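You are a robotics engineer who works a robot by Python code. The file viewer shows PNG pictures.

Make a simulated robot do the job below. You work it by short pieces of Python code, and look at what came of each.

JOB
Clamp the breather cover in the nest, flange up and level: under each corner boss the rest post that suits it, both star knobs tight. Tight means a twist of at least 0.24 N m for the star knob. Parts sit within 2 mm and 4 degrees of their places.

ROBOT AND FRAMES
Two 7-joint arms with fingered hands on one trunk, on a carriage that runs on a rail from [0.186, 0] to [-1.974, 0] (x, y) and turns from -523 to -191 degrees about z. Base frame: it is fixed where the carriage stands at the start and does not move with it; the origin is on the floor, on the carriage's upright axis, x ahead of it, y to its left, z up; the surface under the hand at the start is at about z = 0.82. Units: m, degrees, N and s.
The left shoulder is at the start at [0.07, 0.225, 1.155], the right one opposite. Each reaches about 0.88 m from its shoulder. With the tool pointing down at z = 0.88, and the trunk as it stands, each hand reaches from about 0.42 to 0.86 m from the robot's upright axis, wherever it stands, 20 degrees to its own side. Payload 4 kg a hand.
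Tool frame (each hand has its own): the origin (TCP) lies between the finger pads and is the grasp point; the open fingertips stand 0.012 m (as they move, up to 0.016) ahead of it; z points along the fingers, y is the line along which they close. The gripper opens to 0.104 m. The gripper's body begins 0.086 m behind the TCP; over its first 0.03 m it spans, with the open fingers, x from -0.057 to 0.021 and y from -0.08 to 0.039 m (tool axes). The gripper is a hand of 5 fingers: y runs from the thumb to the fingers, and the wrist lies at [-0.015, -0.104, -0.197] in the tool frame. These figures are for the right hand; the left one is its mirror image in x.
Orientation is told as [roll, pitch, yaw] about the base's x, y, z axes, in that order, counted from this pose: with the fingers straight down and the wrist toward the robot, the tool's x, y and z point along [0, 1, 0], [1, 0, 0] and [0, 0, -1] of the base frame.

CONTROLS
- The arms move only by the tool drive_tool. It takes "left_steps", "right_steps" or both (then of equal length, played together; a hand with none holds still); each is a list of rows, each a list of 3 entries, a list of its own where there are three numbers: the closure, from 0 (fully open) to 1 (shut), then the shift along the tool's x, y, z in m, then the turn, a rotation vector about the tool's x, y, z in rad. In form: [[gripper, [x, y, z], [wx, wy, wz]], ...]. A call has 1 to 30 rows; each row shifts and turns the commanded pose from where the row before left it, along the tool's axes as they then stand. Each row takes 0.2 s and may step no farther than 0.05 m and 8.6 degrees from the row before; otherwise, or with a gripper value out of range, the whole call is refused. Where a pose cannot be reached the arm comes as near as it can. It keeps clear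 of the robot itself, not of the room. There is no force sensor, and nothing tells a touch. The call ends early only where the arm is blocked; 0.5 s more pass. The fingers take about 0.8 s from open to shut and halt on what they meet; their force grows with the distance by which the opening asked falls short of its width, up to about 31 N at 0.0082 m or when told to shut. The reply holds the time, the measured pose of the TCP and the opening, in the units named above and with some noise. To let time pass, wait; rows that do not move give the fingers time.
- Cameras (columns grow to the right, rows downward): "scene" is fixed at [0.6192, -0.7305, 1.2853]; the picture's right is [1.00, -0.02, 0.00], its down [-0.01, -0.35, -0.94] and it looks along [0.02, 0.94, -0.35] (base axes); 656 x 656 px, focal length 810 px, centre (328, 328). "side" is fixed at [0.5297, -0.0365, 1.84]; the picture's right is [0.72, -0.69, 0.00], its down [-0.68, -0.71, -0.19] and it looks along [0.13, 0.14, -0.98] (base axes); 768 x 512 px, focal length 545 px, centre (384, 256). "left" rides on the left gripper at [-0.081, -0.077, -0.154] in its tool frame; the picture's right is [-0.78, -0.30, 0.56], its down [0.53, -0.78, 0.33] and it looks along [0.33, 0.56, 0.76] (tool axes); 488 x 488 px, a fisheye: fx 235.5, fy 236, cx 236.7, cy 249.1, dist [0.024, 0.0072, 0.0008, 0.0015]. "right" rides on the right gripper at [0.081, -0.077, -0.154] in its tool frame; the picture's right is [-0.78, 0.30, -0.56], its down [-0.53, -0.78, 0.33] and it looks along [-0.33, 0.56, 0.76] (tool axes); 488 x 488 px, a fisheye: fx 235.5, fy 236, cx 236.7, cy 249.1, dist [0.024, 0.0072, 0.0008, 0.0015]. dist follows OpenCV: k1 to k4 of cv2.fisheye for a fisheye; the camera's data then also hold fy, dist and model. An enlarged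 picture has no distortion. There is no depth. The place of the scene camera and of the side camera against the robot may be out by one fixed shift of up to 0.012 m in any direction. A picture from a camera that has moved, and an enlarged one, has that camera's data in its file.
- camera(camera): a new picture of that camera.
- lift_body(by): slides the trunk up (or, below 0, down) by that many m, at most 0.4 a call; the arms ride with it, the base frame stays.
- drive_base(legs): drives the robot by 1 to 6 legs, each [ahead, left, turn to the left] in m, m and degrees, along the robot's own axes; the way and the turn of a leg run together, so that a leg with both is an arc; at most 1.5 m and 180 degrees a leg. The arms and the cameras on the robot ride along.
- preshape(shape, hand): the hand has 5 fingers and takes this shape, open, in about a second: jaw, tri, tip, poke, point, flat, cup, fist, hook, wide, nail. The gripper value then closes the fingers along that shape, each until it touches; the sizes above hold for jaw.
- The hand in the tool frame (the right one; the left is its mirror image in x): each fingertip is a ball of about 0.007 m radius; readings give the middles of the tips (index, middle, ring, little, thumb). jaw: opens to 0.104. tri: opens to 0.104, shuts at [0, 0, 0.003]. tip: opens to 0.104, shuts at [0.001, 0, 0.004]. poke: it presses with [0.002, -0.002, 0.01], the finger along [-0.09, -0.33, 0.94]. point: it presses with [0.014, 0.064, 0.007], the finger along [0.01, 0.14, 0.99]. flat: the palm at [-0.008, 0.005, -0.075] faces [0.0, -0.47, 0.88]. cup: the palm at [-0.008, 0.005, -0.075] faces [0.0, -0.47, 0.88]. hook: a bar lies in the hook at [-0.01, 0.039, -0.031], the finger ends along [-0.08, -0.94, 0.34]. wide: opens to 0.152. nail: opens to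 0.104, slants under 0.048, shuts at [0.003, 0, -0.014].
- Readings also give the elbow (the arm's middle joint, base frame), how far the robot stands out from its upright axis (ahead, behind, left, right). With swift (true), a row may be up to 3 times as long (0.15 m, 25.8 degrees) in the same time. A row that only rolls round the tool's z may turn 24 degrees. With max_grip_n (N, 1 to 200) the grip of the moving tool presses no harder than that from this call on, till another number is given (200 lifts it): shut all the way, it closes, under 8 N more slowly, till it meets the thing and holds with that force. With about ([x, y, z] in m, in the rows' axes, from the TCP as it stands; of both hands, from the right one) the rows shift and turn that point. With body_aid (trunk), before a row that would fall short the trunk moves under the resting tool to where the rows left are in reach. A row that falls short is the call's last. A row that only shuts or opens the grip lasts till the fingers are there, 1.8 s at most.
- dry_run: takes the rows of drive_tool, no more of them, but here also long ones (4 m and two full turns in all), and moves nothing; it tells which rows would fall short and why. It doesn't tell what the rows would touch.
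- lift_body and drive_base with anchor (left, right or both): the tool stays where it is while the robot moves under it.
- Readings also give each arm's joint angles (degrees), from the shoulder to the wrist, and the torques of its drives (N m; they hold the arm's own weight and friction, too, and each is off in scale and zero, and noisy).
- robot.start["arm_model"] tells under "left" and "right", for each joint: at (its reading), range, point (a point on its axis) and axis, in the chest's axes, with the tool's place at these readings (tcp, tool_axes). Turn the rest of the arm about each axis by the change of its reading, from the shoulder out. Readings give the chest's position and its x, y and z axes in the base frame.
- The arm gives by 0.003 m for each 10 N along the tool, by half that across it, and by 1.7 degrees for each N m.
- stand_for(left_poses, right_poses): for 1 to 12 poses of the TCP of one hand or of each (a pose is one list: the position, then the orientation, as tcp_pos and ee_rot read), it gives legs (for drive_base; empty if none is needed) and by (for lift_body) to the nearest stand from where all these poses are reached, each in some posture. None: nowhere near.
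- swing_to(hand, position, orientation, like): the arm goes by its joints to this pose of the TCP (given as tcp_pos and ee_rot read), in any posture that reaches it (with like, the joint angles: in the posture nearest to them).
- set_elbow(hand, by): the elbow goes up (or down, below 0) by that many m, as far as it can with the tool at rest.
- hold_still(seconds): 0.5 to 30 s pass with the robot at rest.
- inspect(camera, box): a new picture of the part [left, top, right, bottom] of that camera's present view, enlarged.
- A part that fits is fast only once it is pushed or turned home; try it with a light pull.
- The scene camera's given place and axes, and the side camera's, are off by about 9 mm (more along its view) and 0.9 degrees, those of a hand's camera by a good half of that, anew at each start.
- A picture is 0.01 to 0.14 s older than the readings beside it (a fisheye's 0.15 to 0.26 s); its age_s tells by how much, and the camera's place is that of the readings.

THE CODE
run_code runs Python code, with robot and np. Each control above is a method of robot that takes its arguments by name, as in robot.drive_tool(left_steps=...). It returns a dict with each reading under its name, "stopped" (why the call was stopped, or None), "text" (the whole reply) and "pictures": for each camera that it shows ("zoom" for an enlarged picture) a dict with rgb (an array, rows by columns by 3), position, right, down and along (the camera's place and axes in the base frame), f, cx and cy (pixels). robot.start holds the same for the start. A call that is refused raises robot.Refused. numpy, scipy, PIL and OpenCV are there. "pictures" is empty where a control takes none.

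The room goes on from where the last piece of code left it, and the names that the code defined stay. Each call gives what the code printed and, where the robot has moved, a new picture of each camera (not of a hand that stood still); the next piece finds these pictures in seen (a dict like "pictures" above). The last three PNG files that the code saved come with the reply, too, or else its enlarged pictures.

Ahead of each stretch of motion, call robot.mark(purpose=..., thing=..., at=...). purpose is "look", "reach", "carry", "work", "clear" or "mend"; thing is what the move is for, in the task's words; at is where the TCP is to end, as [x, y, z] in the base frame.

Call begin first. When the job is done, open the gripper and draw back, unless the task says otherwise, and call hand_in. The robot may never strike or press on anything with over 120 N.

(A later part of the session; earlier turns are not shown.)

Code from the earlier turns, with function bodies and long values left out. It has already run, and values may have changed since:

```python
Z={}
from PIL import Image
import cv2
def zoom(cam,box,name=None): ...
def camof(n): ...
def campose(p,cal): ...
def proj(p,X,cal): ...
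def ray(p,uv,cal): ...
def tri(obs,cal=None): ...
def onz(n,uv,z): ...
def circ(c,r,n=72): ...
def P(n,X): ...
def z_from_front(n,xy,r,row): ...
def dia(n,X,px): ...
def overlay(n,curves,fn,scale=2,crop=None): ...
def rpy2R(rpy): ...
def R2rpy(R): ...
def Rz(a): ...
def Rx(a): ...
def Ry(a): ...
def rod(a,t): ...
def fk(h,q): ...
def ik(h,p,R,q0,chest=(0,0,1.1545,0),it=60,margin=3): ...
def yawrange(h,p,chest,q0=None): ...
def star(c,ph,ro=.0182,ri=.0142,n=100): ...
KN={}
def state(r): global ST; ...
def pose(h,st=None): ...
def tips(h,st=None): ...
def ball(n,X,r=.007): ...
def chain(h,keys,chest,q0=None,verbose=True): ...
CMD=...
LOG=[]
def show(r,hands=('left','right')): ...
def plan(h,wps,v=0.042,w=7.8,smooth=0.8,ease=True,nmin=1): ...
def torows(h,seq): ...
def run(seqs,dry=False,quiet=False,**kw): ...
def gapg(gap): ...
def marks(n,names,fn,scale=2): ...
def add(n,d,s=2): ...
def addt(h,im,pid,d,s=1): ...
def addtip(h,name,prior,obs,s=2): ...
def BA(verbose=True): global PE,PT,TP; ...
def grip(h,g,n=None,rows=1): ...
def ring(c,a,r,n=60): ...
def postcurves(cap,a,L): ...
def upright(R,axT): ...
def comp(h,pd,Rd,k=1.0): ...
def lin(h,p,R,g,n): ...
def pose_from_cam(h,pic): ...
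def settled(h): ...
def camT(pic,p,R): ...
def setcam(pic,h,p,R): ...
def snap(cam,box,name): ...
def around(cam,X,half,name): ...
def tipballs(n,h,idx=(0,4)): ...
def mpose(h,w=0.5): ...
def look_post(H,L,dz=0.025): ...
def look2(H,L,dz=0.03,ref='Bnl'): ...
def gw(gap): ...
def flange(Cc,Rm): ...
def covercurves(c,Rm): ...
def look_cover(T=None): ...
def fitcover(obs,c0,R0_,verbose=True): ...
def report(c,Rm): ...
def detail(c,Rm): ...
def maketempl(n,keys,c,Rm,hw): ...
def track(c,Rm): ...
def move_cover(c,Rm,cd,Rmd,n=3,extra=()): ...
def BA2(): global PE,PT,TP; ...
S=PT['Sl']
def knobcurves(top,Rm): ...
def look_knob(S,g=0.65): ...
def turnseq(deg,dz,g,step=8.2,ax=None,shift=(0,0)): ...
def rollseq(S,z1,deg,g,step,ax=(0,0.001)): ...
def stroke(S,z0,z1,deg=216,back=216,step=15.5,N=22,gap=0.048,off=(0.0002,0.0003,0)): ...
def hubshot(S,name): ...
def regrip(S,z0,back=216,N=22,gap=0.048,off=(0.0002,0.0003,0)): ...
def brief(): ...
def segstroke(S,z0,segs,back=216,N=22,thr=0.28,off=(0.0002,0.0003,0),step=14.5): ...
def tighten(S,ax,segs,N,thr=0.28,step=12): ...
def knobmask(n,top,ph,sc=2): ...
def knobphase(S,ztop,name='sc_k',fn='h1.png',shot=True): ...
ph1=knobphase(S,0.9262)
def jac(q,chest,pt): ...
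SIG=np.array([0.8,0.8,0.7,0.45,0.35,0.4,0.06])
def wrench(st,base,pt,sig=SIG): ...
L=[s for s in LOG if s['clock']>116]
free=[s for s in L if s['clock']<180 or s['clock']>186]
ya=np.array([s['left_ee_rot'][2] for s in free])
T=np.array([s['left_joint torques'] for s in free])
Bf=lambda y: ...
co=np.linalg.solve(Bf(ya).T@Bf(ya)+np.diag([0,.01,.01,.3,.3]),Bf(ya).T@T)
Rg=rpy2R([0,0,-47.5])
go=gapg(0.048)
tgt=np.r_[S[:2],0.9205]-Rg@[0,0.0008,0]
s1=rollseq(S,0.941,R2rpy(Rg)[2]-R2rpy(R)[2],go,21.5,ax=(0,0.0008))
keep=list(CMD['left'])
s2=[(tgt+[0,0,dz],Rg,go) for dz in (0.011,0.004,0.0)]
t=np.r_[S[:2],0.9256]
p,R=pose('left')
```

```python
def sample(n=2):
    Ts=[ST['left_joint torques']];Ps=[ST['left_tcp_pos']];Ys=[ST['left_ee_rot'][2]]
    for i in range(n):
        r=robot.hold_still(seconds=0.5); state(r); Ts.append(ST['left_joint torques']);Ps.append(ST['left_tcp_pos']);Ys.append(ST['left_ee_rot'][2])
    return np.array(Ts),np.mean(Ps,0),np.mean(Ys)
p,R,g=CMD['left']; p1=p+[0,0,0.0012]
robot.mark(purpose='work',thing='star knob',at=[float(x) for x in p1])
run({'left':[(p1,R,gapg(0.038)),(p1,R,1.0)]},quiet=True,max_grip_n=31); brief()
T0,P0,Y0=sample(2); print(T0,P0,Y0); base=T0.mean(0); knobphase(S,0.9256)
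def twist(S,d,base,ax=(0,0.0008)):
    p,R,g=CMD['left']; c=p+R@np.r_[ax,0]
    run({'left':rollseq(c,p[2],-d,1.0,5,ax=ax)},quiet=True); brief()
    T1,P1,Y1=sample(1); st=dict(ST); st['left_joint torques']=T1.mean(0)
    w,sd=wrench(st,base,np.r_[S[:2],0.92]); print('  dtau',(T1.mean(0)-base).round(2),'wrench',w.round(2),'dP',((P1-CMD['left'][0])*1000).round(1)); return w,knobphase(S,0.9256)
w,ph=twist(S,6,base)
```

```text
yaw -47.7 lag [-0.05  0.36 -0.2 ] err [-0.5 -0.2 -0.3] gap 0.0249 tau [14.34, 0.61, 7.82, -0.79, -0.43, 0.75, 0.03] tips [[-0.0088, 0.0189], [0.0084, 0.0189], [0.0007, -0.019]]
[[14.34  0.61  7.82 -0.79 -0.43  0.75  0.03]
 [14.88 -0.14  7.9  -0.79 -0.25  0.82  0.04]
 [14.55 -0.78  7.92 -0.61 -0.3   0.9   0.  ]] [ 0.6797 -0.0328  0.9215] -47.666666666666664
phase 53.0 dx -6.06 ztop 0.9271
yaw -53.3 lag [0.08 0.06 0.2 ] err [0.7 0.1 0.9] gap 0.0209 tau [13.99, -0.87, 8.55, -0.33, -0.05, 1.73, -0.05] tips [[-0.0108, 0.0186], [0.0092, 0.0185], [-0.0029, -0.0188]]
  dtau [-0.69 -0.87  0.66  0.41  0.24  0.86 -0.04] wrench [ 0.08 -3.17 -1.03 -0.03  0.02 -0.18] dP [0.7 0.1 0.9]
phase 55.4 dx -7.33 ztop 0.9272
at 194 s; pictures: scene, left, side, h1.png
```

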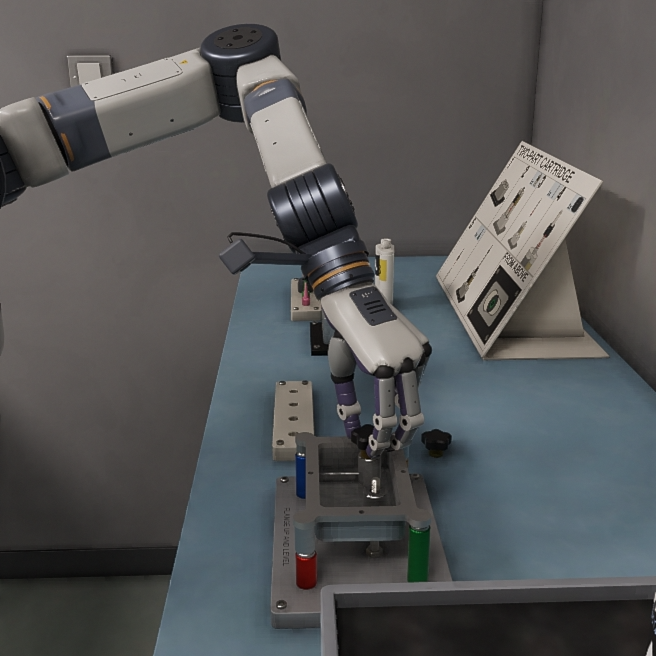

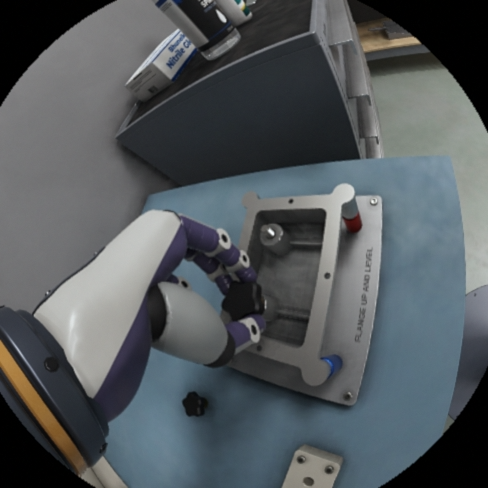

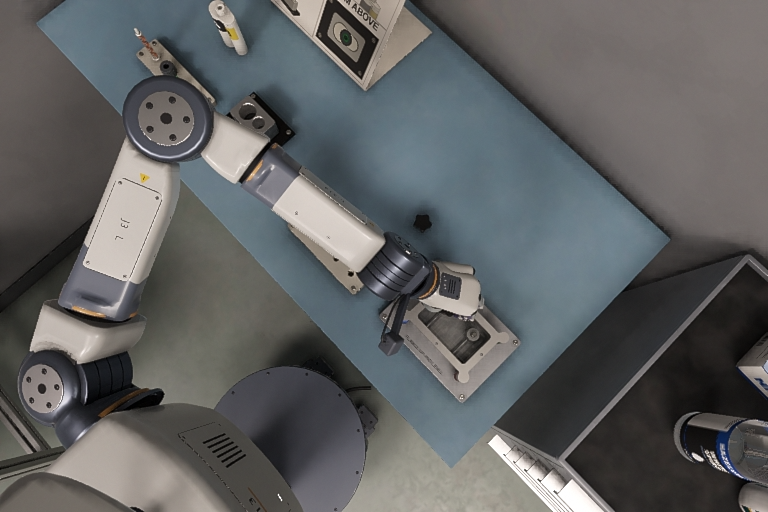

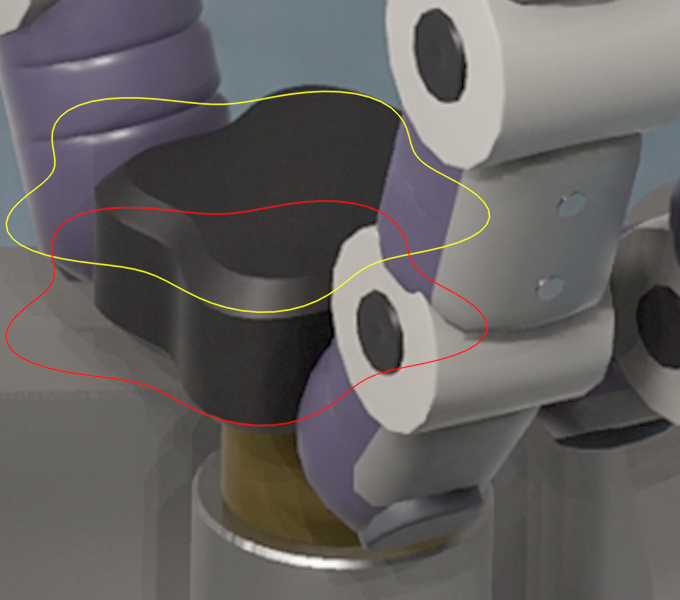

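```python
def knobphase(S,ztop,name='sc_k',fn='h1.png',shot=True,near=None):
    if shot: around('scene',S+[0,0,.006],50,name)
    im=cv2.resize(Z[name]['rgb'],None,fx=2,fy=2,interpolation=cv2.INTER_CUBIC).astype(float)
    g=im.mean(2)
    dark=(g<34)&(im[...,2]-im[...,1]<4)&(im[...,0]-im[...,2]<9); purple=(im[...,2]-im[...,1]>=4)&(im[...,0]>=im[...,1]-1)
    top=np.r_[S[:2],ztop]; u=P(name,np.array([S]))[0].astype(int)
    # edge score along the lower outline and the far top outline
    gs=cv2.GaussianBlur(np.log(im.mean(2)+8)+np.log(im[...,0]+8),(0,0),1.5); gm=np.hypot(cv2.Sobel(gs,cv2.CV_64F,1,0),cv2.Sobel(gs,cv2.CV_64F,0,1)); gm=np.minimum(gm,np.percentile(gm,93))
    from scipy.ndimage import map_coordinates
    def f(ph):
        a=star(top+[0,0,-.011],ph,.018,.014,400); a=a[a[:,1]<S[1]]; b=star(top+[0,0,0],ph,.016,.012,400); b=b[b[:,1]>S[1]+.004]
        c=star(top+[0,0,-.002],ph,.018,.014,400); c=c[c[:,1]<S[1]]
        uv=P(name,np.vstack([a,b,c]))*2; return map_coordinates(gm,[uv[:,1],uv[:,0]],order=1).mean()
    phs=np.arange(0,72,.25); ph=phs[int(np.argmax([f(a) for a in phs]))]; print('phase',ph)
    overlay(name,[(star(top+[0,0,-.002],ph,.018,.014),(255,255,0)),(star(top+[0,0,-.011],ph,.018,.014),(255,0,0))],fn,scale=2,crop=[u[0]-170,u[1]-170,u[0]+170,u[1]+130])
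    Image.open(fn).point(lambda v:int(255*(v/255)**0.6)).save(fn)
    return ph
knobphase(S,0.9256,shot=False,fn='h0.png')
w,ph=twist(S,5,base)
```

```text
phase 23.25
yaw -58.2 lag [-0.24  0.2   0.3 ] err [0.9 1.4 0.6] gap 0.0204 tau [13.41, -1.87, 8.45, 0.47, 0.27, 1.67, -0.15] tips [[-0.0103, 0.0175], [0.0078, 0.0175], [-0.0053, -0.0189]]
  dtau [-0.92 -1.67  0.39  1.16  0.48  0.8  -0.17] wrench [-1.14 -3.2  -1.4  -0.02  0.02 -0.37] dP [0.8 1.3 0.7]
phase 22.75
at 195 s; pictures: scene, left, side, h0.png, h1.png
```

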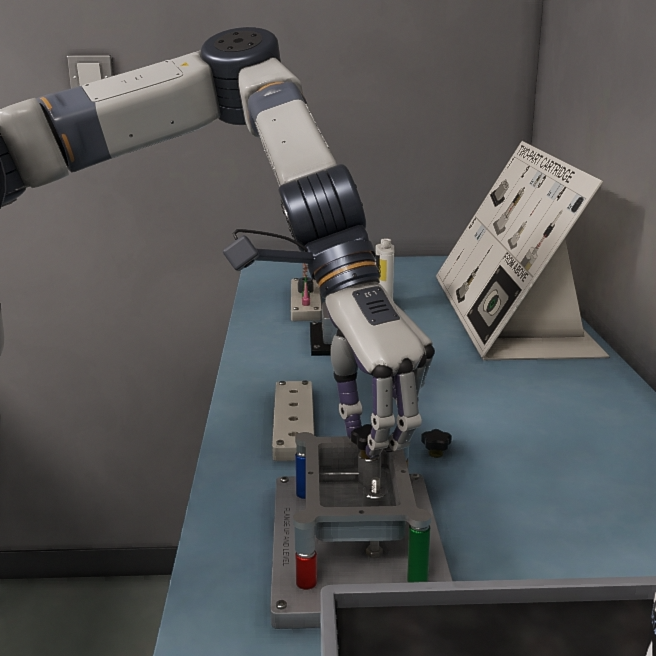

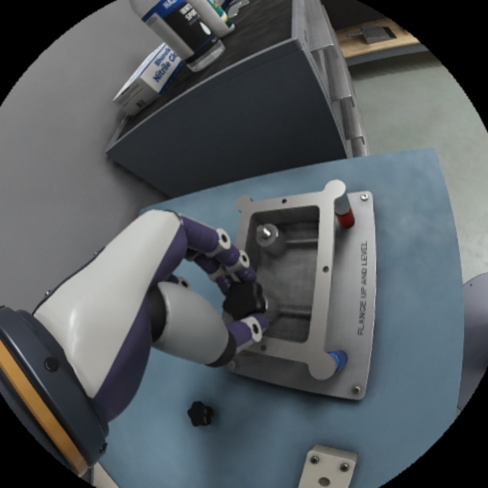

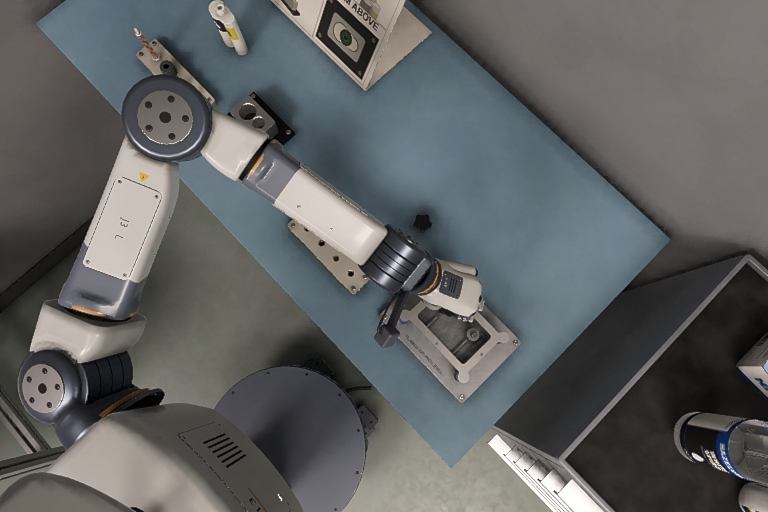

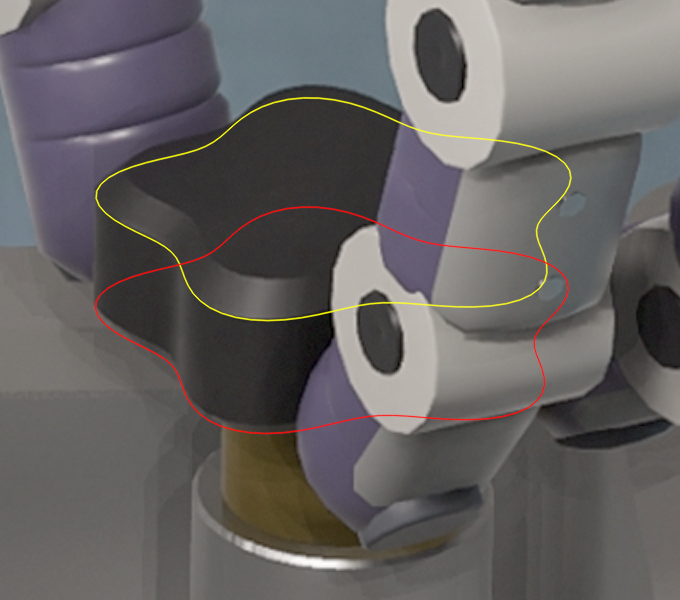

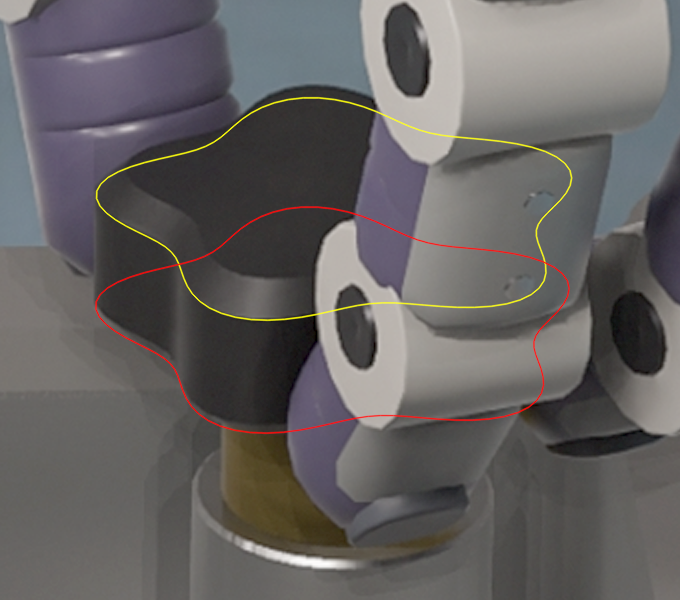

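```python
w,ph=twist(S,5,base)
```

```text
yaw -63.2 lag [-0.05  0.31  0.3 ] err [0.9 1.1 0.8] gap 0.0201 tau [13.96, -1.51, 8.44, 0.47, 0.15, 1.69, -0.18] tips [[-0.0103, 0.0175], [0.0089, 0.017], [-0.0051, -0.019]]
  dtau [-0.44 -1.52  0.47  1.21  0.47  0.82 -0.21] wrench [-1.3  -2.79 -0.47 -0.02  0.02 -0.42] dP [0.8 1.1 0.8]
phase 22.25
at 196 s; pictures: scene, left, side, h1.png
```

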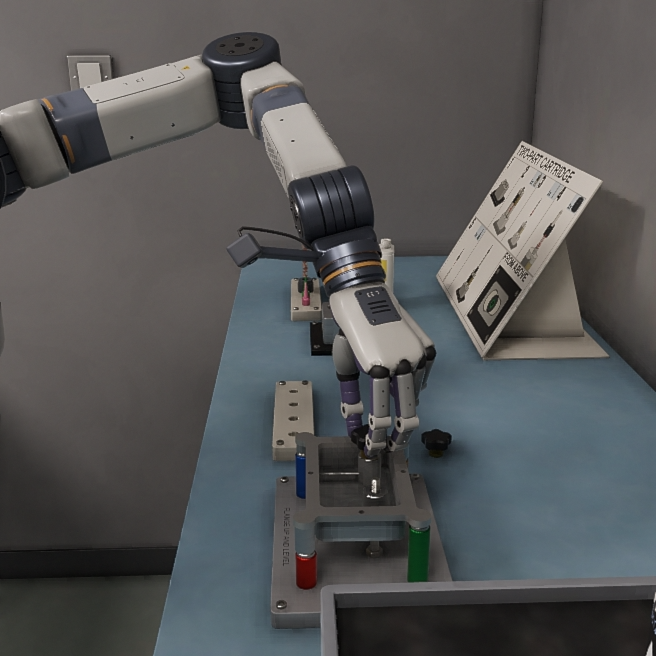

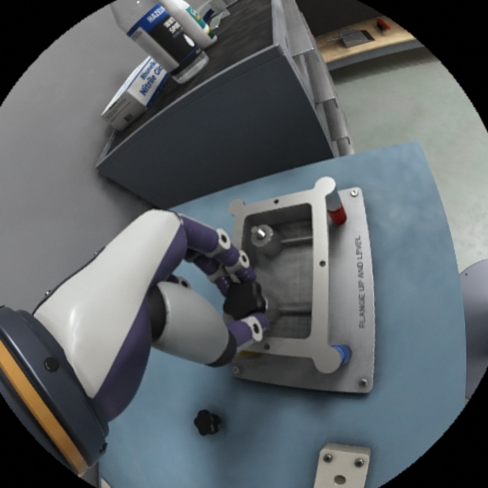

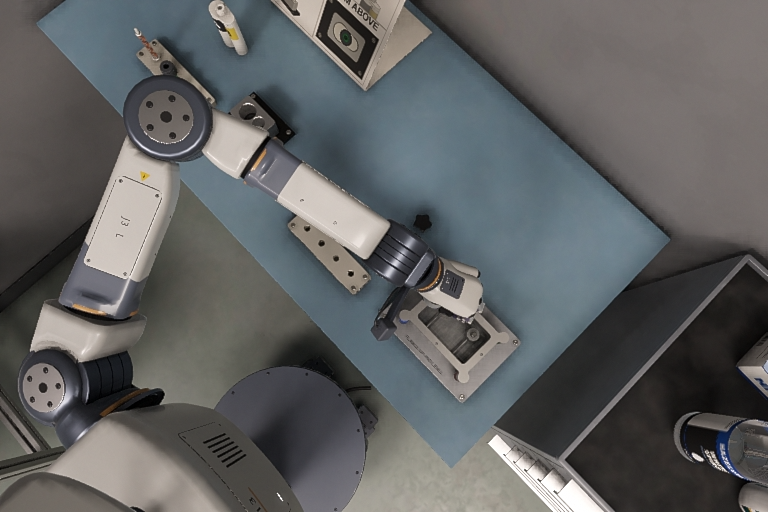

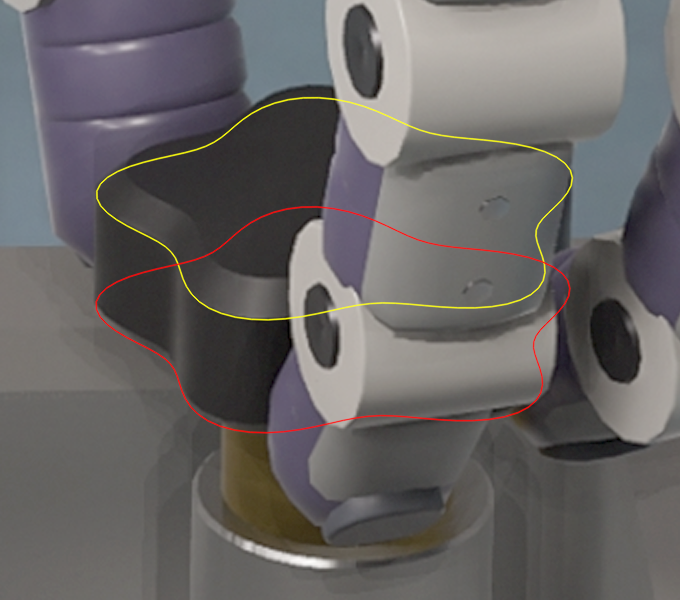

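```python
print(KN['k2'])
K2=np.array([0.7714,0.1116,0.8435]); ph2=9.7
p,R,g=CMD['left']; go=gapg(0.047)
R2=rpy2R([0,0,ph2]); G2=K2-[0,0,0.0072]-R2@[0.0002,-0.0004,0.0]
G2=K2-np.array([0,0,0.0068])-R2@np.array([0.0002,-0.0004,0.0035]); print(G2)
robot.mark(purpose='clear',thing='star knob',at=[float(p[0]),float(p[1]),0.955])
run({'left':[(p,R,go)]},quiet=True)
robot.mark(purpose='reach',thing='second star knob',at=[float(x) for x in G2])
wps=[(np.r_[p[:2],0.962],Rz(6)@R,go),(np.array([0.755,0.085,0.95]),Rz(-12)@R2,go),(G2+[0,0,0.05],R2,go),(G2+[0,0,0.02],R2,go)]
seq=plan('left',wps,v=0.036,w=7.8,smooth=0.7)
for s in seq: print(s[0].round(3),round(R2rpy(s[1])[2]))
run({'left':seq})
def look_k(K,ph):
    cur=[(star(K+[0,0,-.002],ph,.018,.014),(255,255,0)),(star(K+[0,0,-.011],ph,.018,.014),(255,0,0)),(circ(K+[0,0,-.0252],.0084),(0,255,0))]
    around('scene',K,50,'sc_t');around('left',K,65,'l_t')
    for i,n in enumerate(['sc_t','l_t']):
        overlay(n,cur,'o%d.png'%(i+1),scale=[2,2][i],crop=[[120,80,540,500],None][i]); Image.open('o%d.png'%(i+1)).point(lambda v:int(255*(v/255)**.65)).save('o%d.png'%(i+1))
look_k(K2,ph2)
```

```text
(array([0.7714, 0.1116, 0.8435]), np.float64(9.692854976209105))
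[0.7718 0.1115 0.8402]
[ 0.68  -0.033  0.925] -63
[ 0.681 -0.032  0.942] -60
[ 0.686 -0.024  0.958] -54
[ 0.695 -0.009  0.96 ] -47
[0.705 0.007 0.958] -39
[0.716 0.023 0.956] -31
[0.726 0.039 0.955] -24
[0.736 0.056 0.953] -16
[0.746 0.072 0.951] -9
[0.756 0.087 0.939] -1
[0.765 0.101 0.912] 5
[0.771 0.11  0.882] 9
[0.772 0.111 0.864] 10
[0.772 0.111 0.86 ] 10
t 200.9 stopped None
left [0.7722 0.1122 0.8606] [-0.2, 0.2, 9.6] gap 0.047 | err mm [0.4 0.7 0.4] deg [-0.23  0.16 -0.1 ]
  q [104.8, 27.5, -123.9, 102.9, 55.8, -60.9, 100.2] tau [14.89, -0.8, 6.74, -0.68, -0.58, -0.02, 0.01] elbow [0.5494, 0.3663, 1.2072]
  tips [[-0.0094, 0.0295, 0.0039], [0.0085, 0.0307, 0.004], [0.0254, -0.0073, -0.0548], [0.0363, -0.0092, -0.0618], [-0.0003, -0.0305, 0.003]]
at 201 s; pictures: scene, left, side, o1.png, o2.png
```

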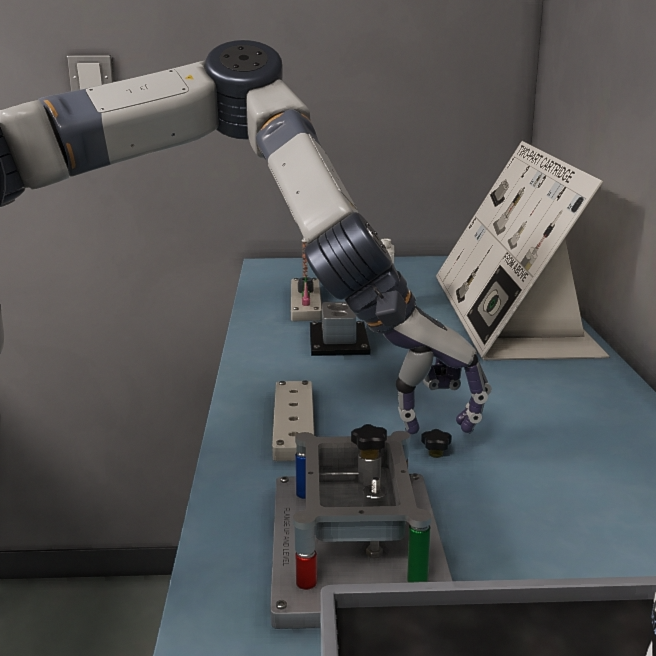

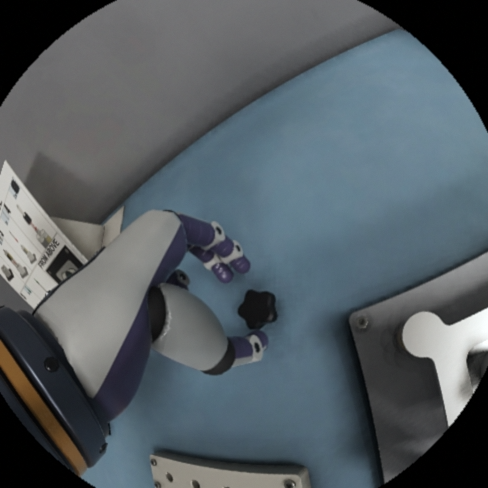

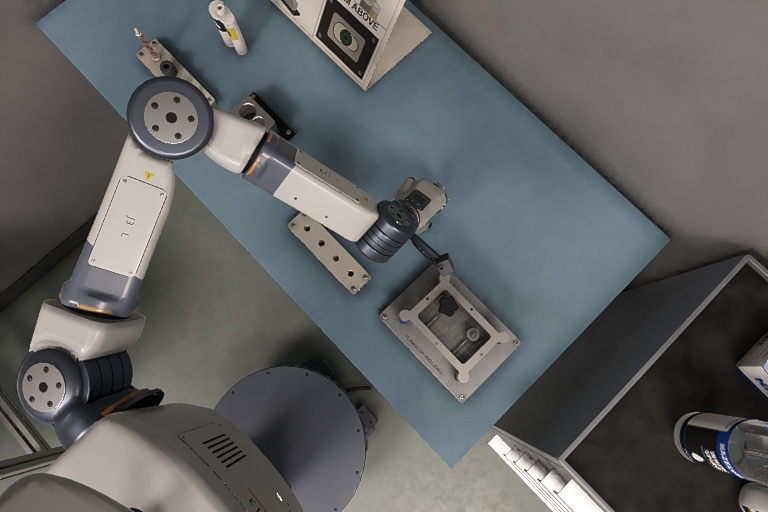

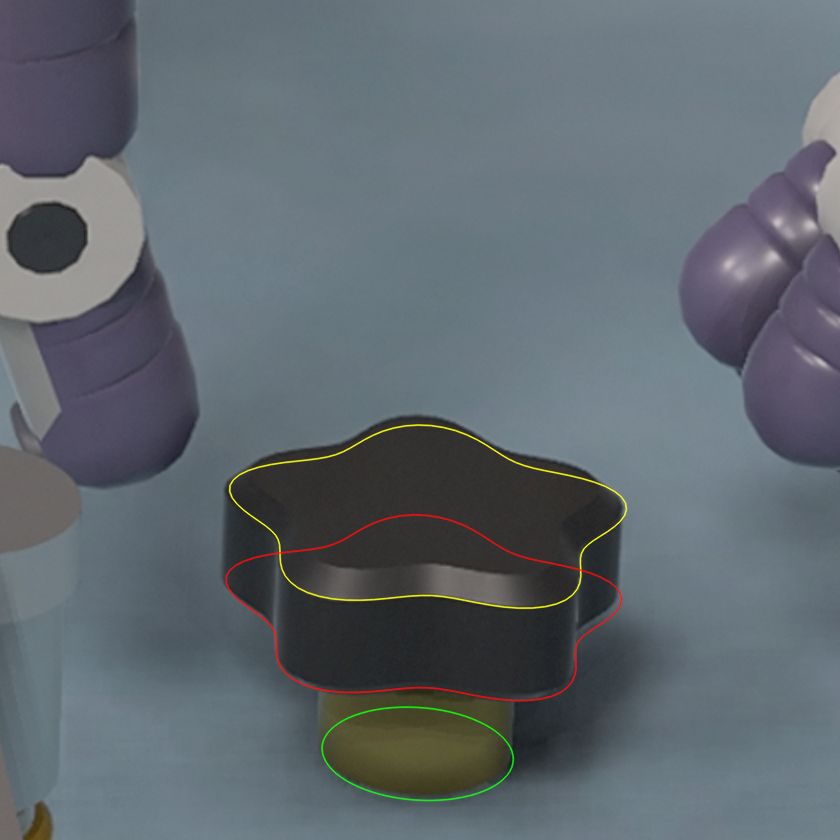

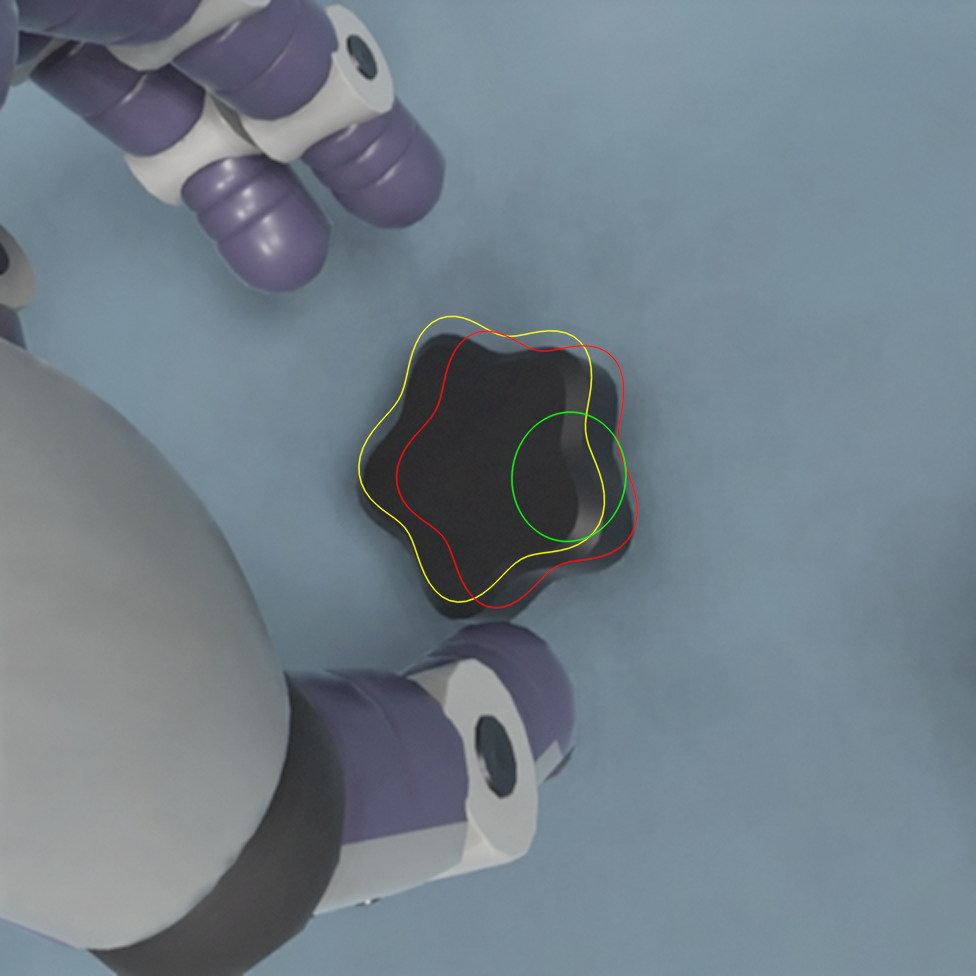

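```python
p,R,g=CMD['left']; G2b=G2+[-0.0020,0.0001,-0.0005]
robot.mark(purpose='reach',thing='second star knob',at=[float(x) for x in G2b])
run({'left':[(G2b+[0,0,0.010],R,g),(G2b+[0,0,0.002],R,gapg(0.044)),(G2b,R,gapg(0.040)),(G2b,R,1.0)]},max_grip_n=22)
look_k(K2,ph2)
p,R=pose('left'); print('knob top in tool',(R.T@(K2-p)*1000).round(1))
```

```text
t 203.0 stopped None
left [0.7701 0.1106 0.8395] [-0.2, 0.2, 9.6] gap 0.0244 | err mm [ 0.3 -1.  -0.2] deg [-0.23  0.16 -0.1 ]
  q [101.7, 26.6, -124.7, 101.9, 52.3, -60.2, 102.6] tau [15.09, -0.56, 6.59, -0.44, -0.49, -0.23, -0.03] elbow [0.5554, 0.3622, 1.1982]
  tips [[-0.0103, 0.0194, 0.0037], [0.0085, 0.02, 0.0042], [0.0255, -0.0071, -0.0565], [0.0361, -0.0073, -0.0623], [0.0, -0.0205, 0.0028]]
knob top in tool [ 0.8  1.4 -4. ]
at 203 s; pictures: scene, left, side, o1.png, o2.png
```

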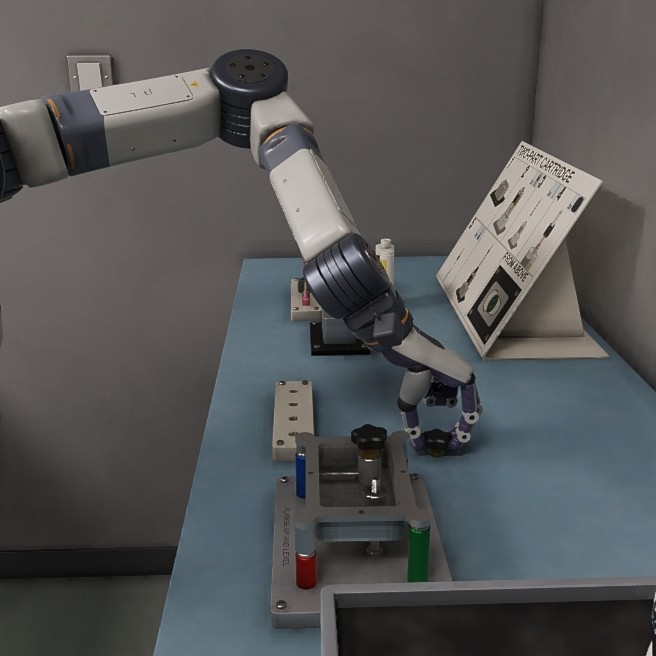

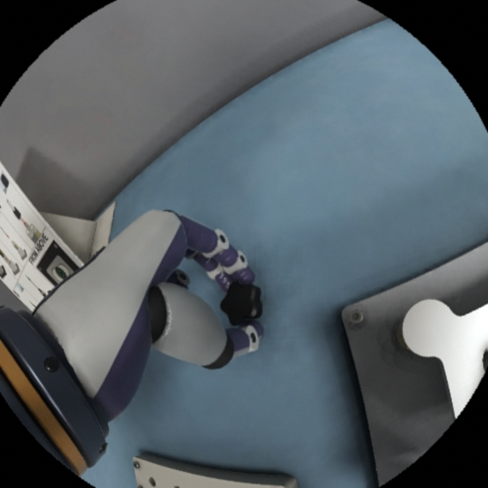

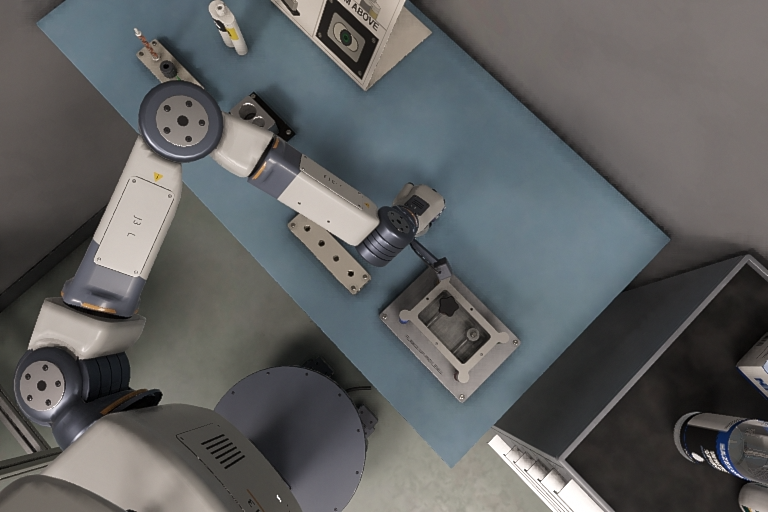

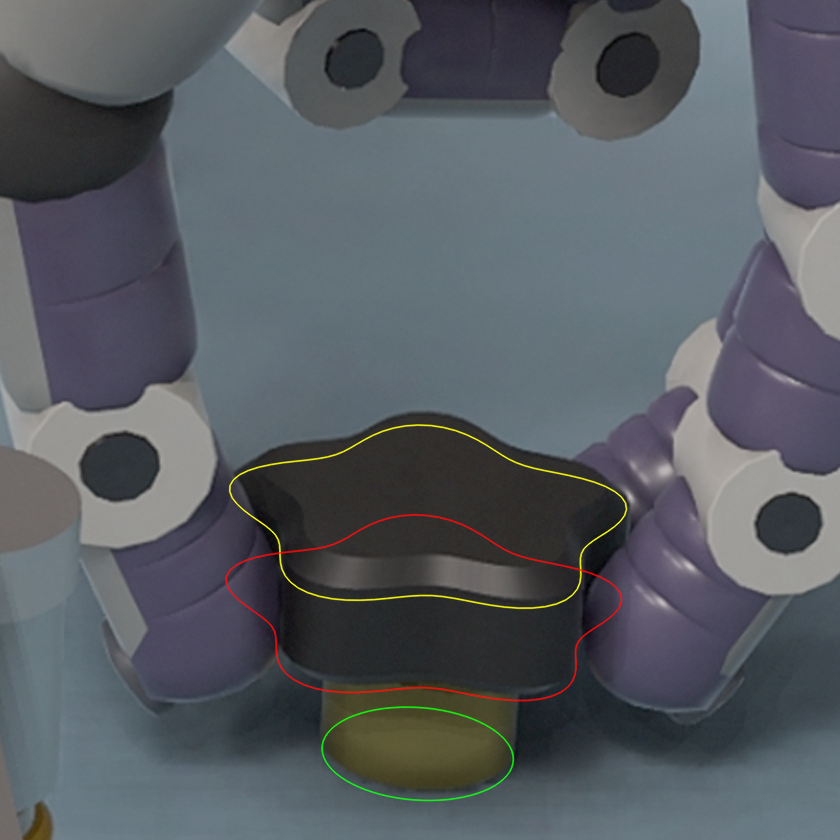

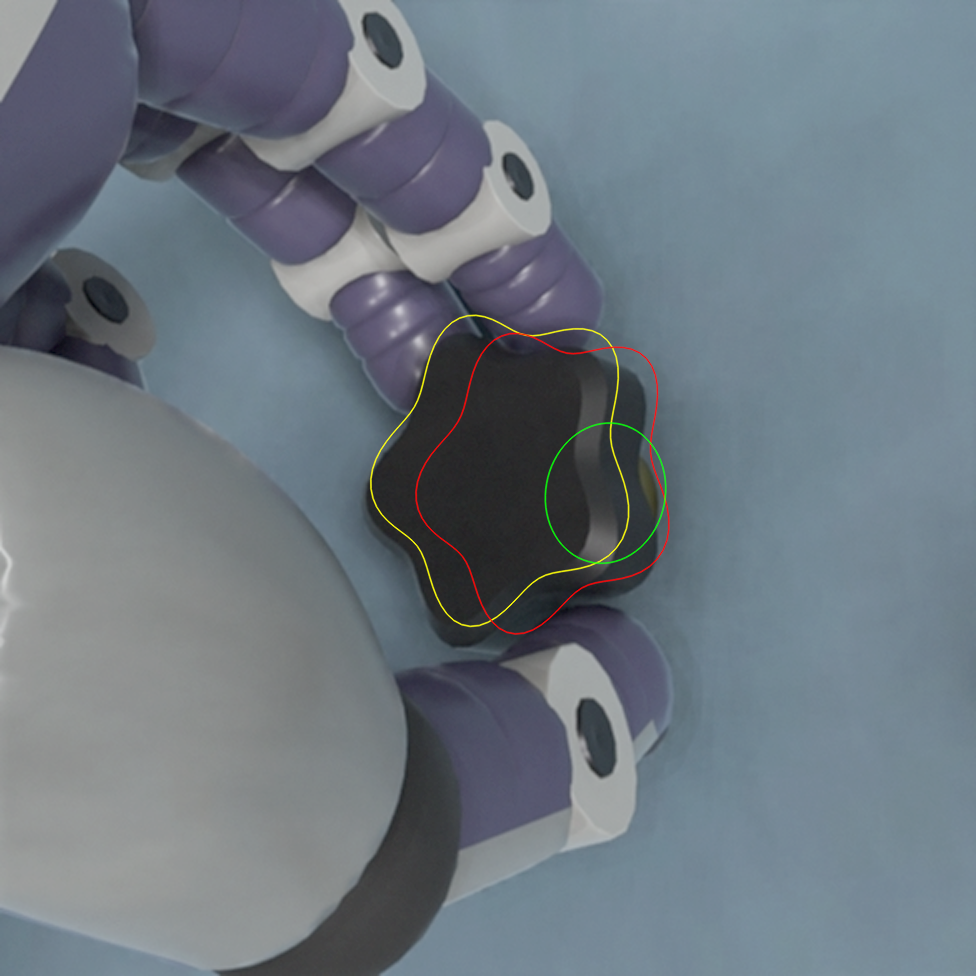

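```python
S1=PT['Sl'].copy(); S=PT['Sr'].copy()
kT=np.array([0.0010,0.0004,-0.0040]); kRT=np.array([[0,1,0],[1,0,0],[0,0,-1.]])
CHn=np.r_[ST['chest position'],0]
chain('left',[('a',S+[0,0,.03],[0,0,45]),('b',S+[0,0,.01],[0,0,-60]),('c',S+[0,0,.008],[0,0,-171]),('d',S+[0,0,.008],[0,0,-178])],CHn,q0=ST['left_joint angles'])
p,R,g=CMD['left']; R3=rpy2R([0,0,45])
T3=S+[0,0,0.0252+0.004]-R3@kT; print(T3)
robot.mark(purpose='carry',thing='second star knob',at=[float(x) for x in T3])
wps=[(p+[0,0,0.04],R,1.0),(np.array([0.757,0.08,0.962]),Rz(9)@R,1.0),(np.r_[T3[:2],0.968],R3,1.0),(T3,R3,1.0)]
seq=plan('left',wps,v=0.036,w=7.8,smooth=0.7)
for s in seq: print(s[0].round(3),round(R2rpy(s[1])[2]))
run({'left':seq},max_grip_n=22)
look_knob(S)
```

```text
a err 0.000/0.000 [ 103.  -10. -105.   83.   79. -102.  135.] [0.57 0.15 1.22]
   b err 0.000/0.000 [ 86.  19. -90. 100.  70. -56.  27.] [0.58 0.31 1.12]
   c err 0.000/0.000 [  85.  -10.  -84.   44.  115. -107. -112.] [0.58 0.15 1.12]
   d err 0.000/0.000 [  86.  -12.  -87.   40.  116. -110. -120.] [0.57 0.13 1.12]
[ 0.6806 -0.0983  0.9381]
[0.77  0.112 0.843] 10
[0.77  0.111 0.862] 10
[0.767 0.105 0.893] 12
[0.763 0.094 0.925] 15
[0.756 0.078 0.952] 19
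[0.745 0.052 0.962] 23
[0.731 0.02  0.964] 27
[ 0.718 -0.011  0.965] 32
[ 0.704 -0.044  0.966] 37
[ 0.691 -0.074  0.966] 41
[ 0.683 -0.094  0.955] 44
[ 0.681 -0.098  0.941] 45
[ 0.681 -0.098  0.938] 45
t 206.1 stopped None
left [ 0.6803 -0.0994  0.9387] [0.0, 0.0, 44.8] gap 0.0216 | err mm [-0.3 -1.1  0.6] deg [ 0.   0.  -0.2]
  q [97.3, -8.6, -100.0, 83.3, 72.6, -106.3, 133.7] tau [14.86, 1.55, 6.53, 0.2, -0.4, -0.58, -0.01] elbow [0.5794, 0.1553, 1.193]
  tips [[-0.0098, 0.0164, 0.0043], [0.0091, 0.019, 0.0033], [0.0255, -0.0033, -0.0659], [0.0368, -0.0062, -0.0698], [0.0, -0.0205, 0.0028]]
hub bottom - stud top [-0.3018 -1.0554  4.6098]
at 206 s; pictures: scene, left, side, o1.png, o2.png
```

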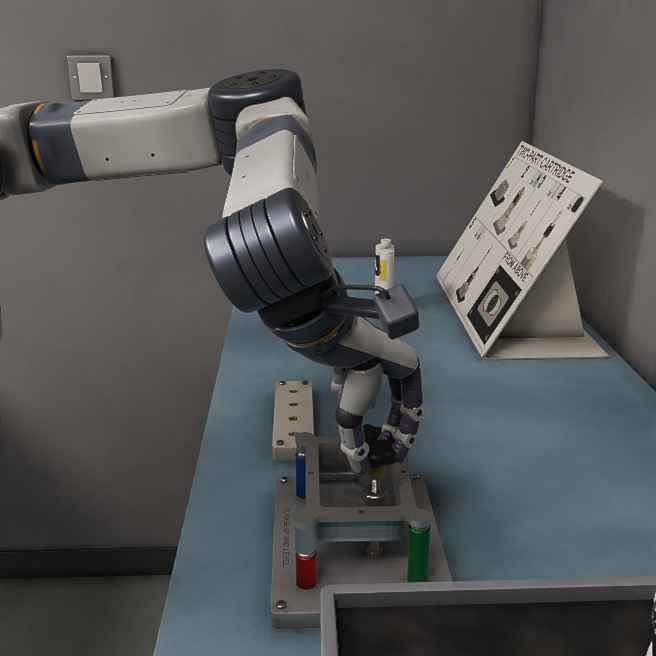

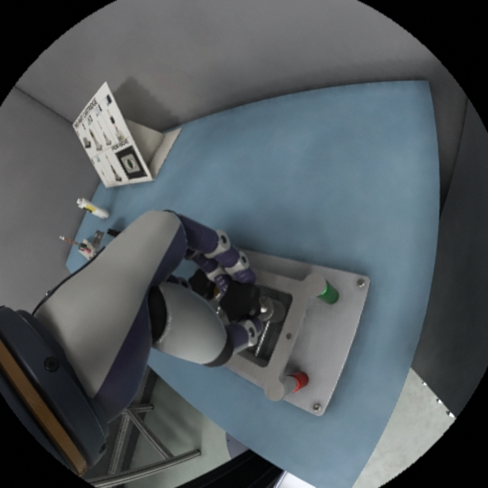

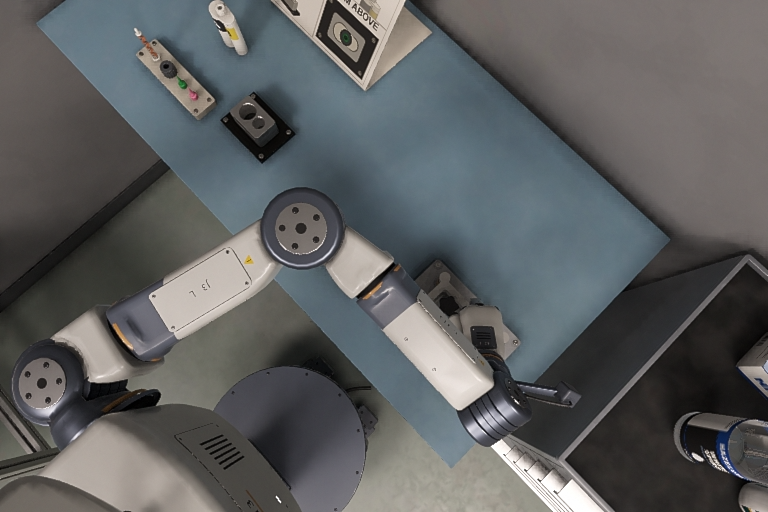

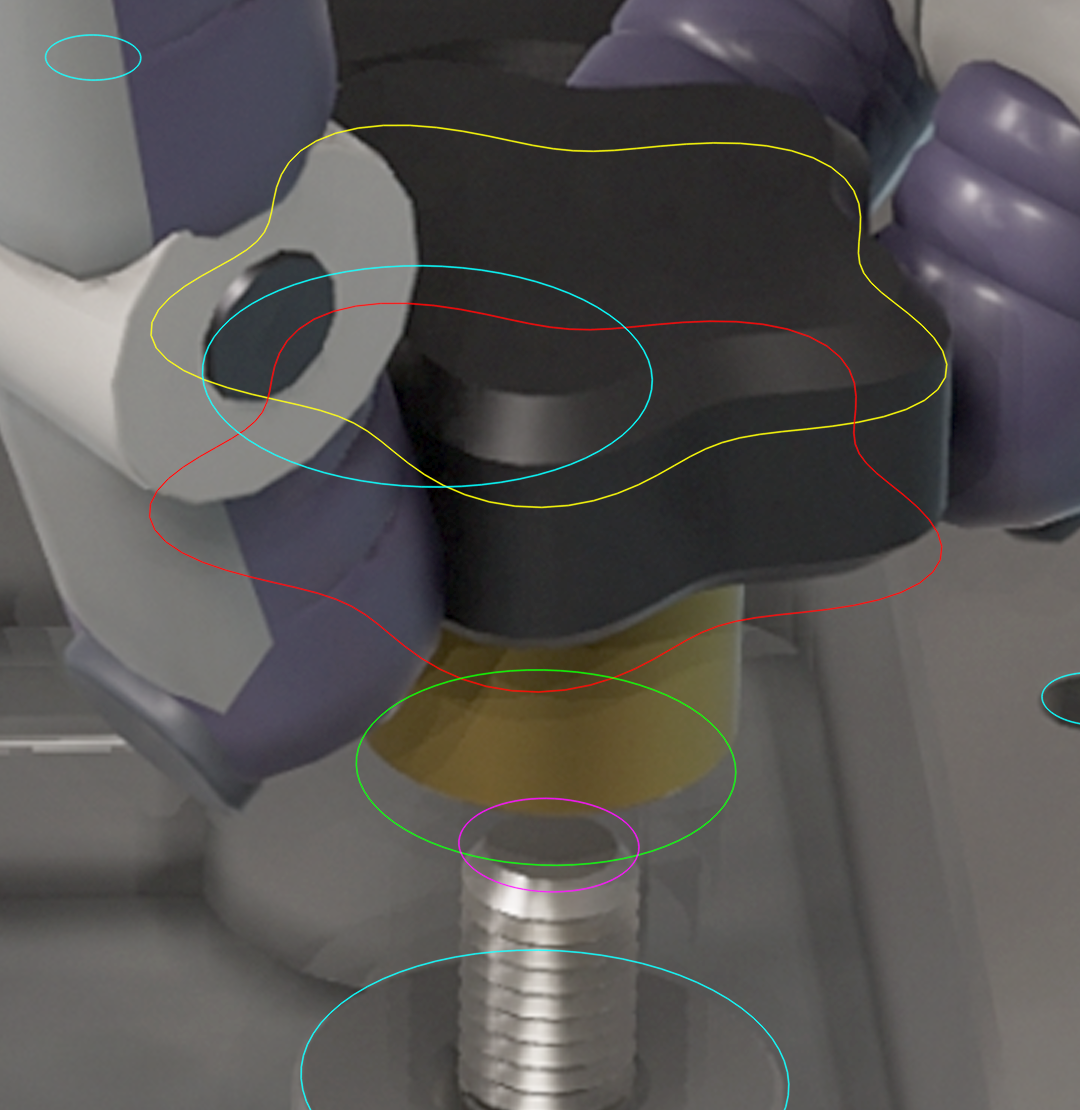

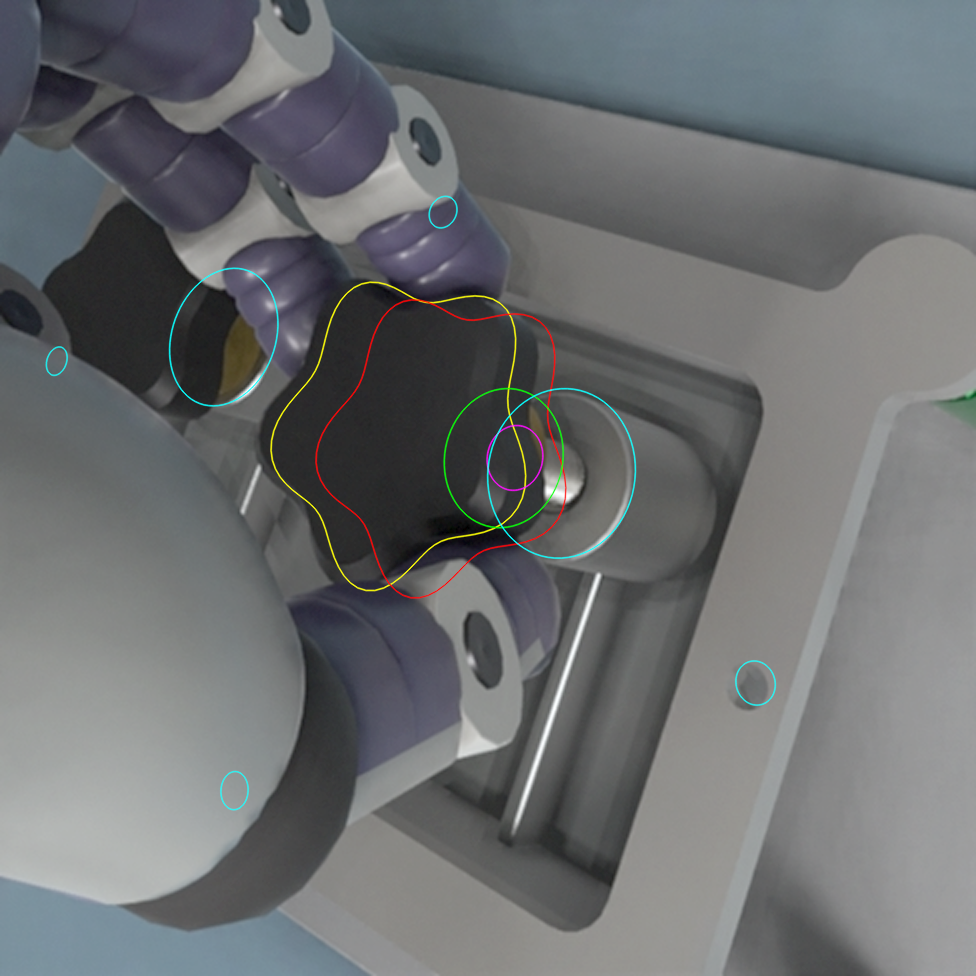

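```python
kT=np.array([0.0001,-0.0004,-0.0068])
p,R,g=CMD['left']
p1=p+[0.0,0.0016,-0.004]; p2=p1+[0,0,-0.0035]
run({'left':[(p1,R,1.0),(p2,R,1.0)]})
look_knob(S)
```

```text
t 206.9 stopped None
left [ 0.6799 -0.0965  0.9327] [0.0, 0.2, 44.5] gap 0.0218 | err mm [-0.7  0.2  2.1] deg [-0.14  0.14 -0.5 ]
  q [94.6, -7.9, -97.7, 83.8, 69.3, -108.5, 133.0] tau [14.67, 1.36, 6.08, -0.07, -0.38, -0.89, -0.07] elbow [0.5813, 0.1574, 1.1691]
  tips [[-0.0082, 0.018, 0.0044], [0.0091, 0.019, 0.0033], [0.0255, -0.0033, -0.0659], [0.0368, -0.0062, -0.0698], [-0.0009, -0.02, 0.0031]]
hub bottom - stud top [-0.6822  0.5991  1.4113]
at 207 s; pictures: scene, left, side, o1.png, o2.png
```

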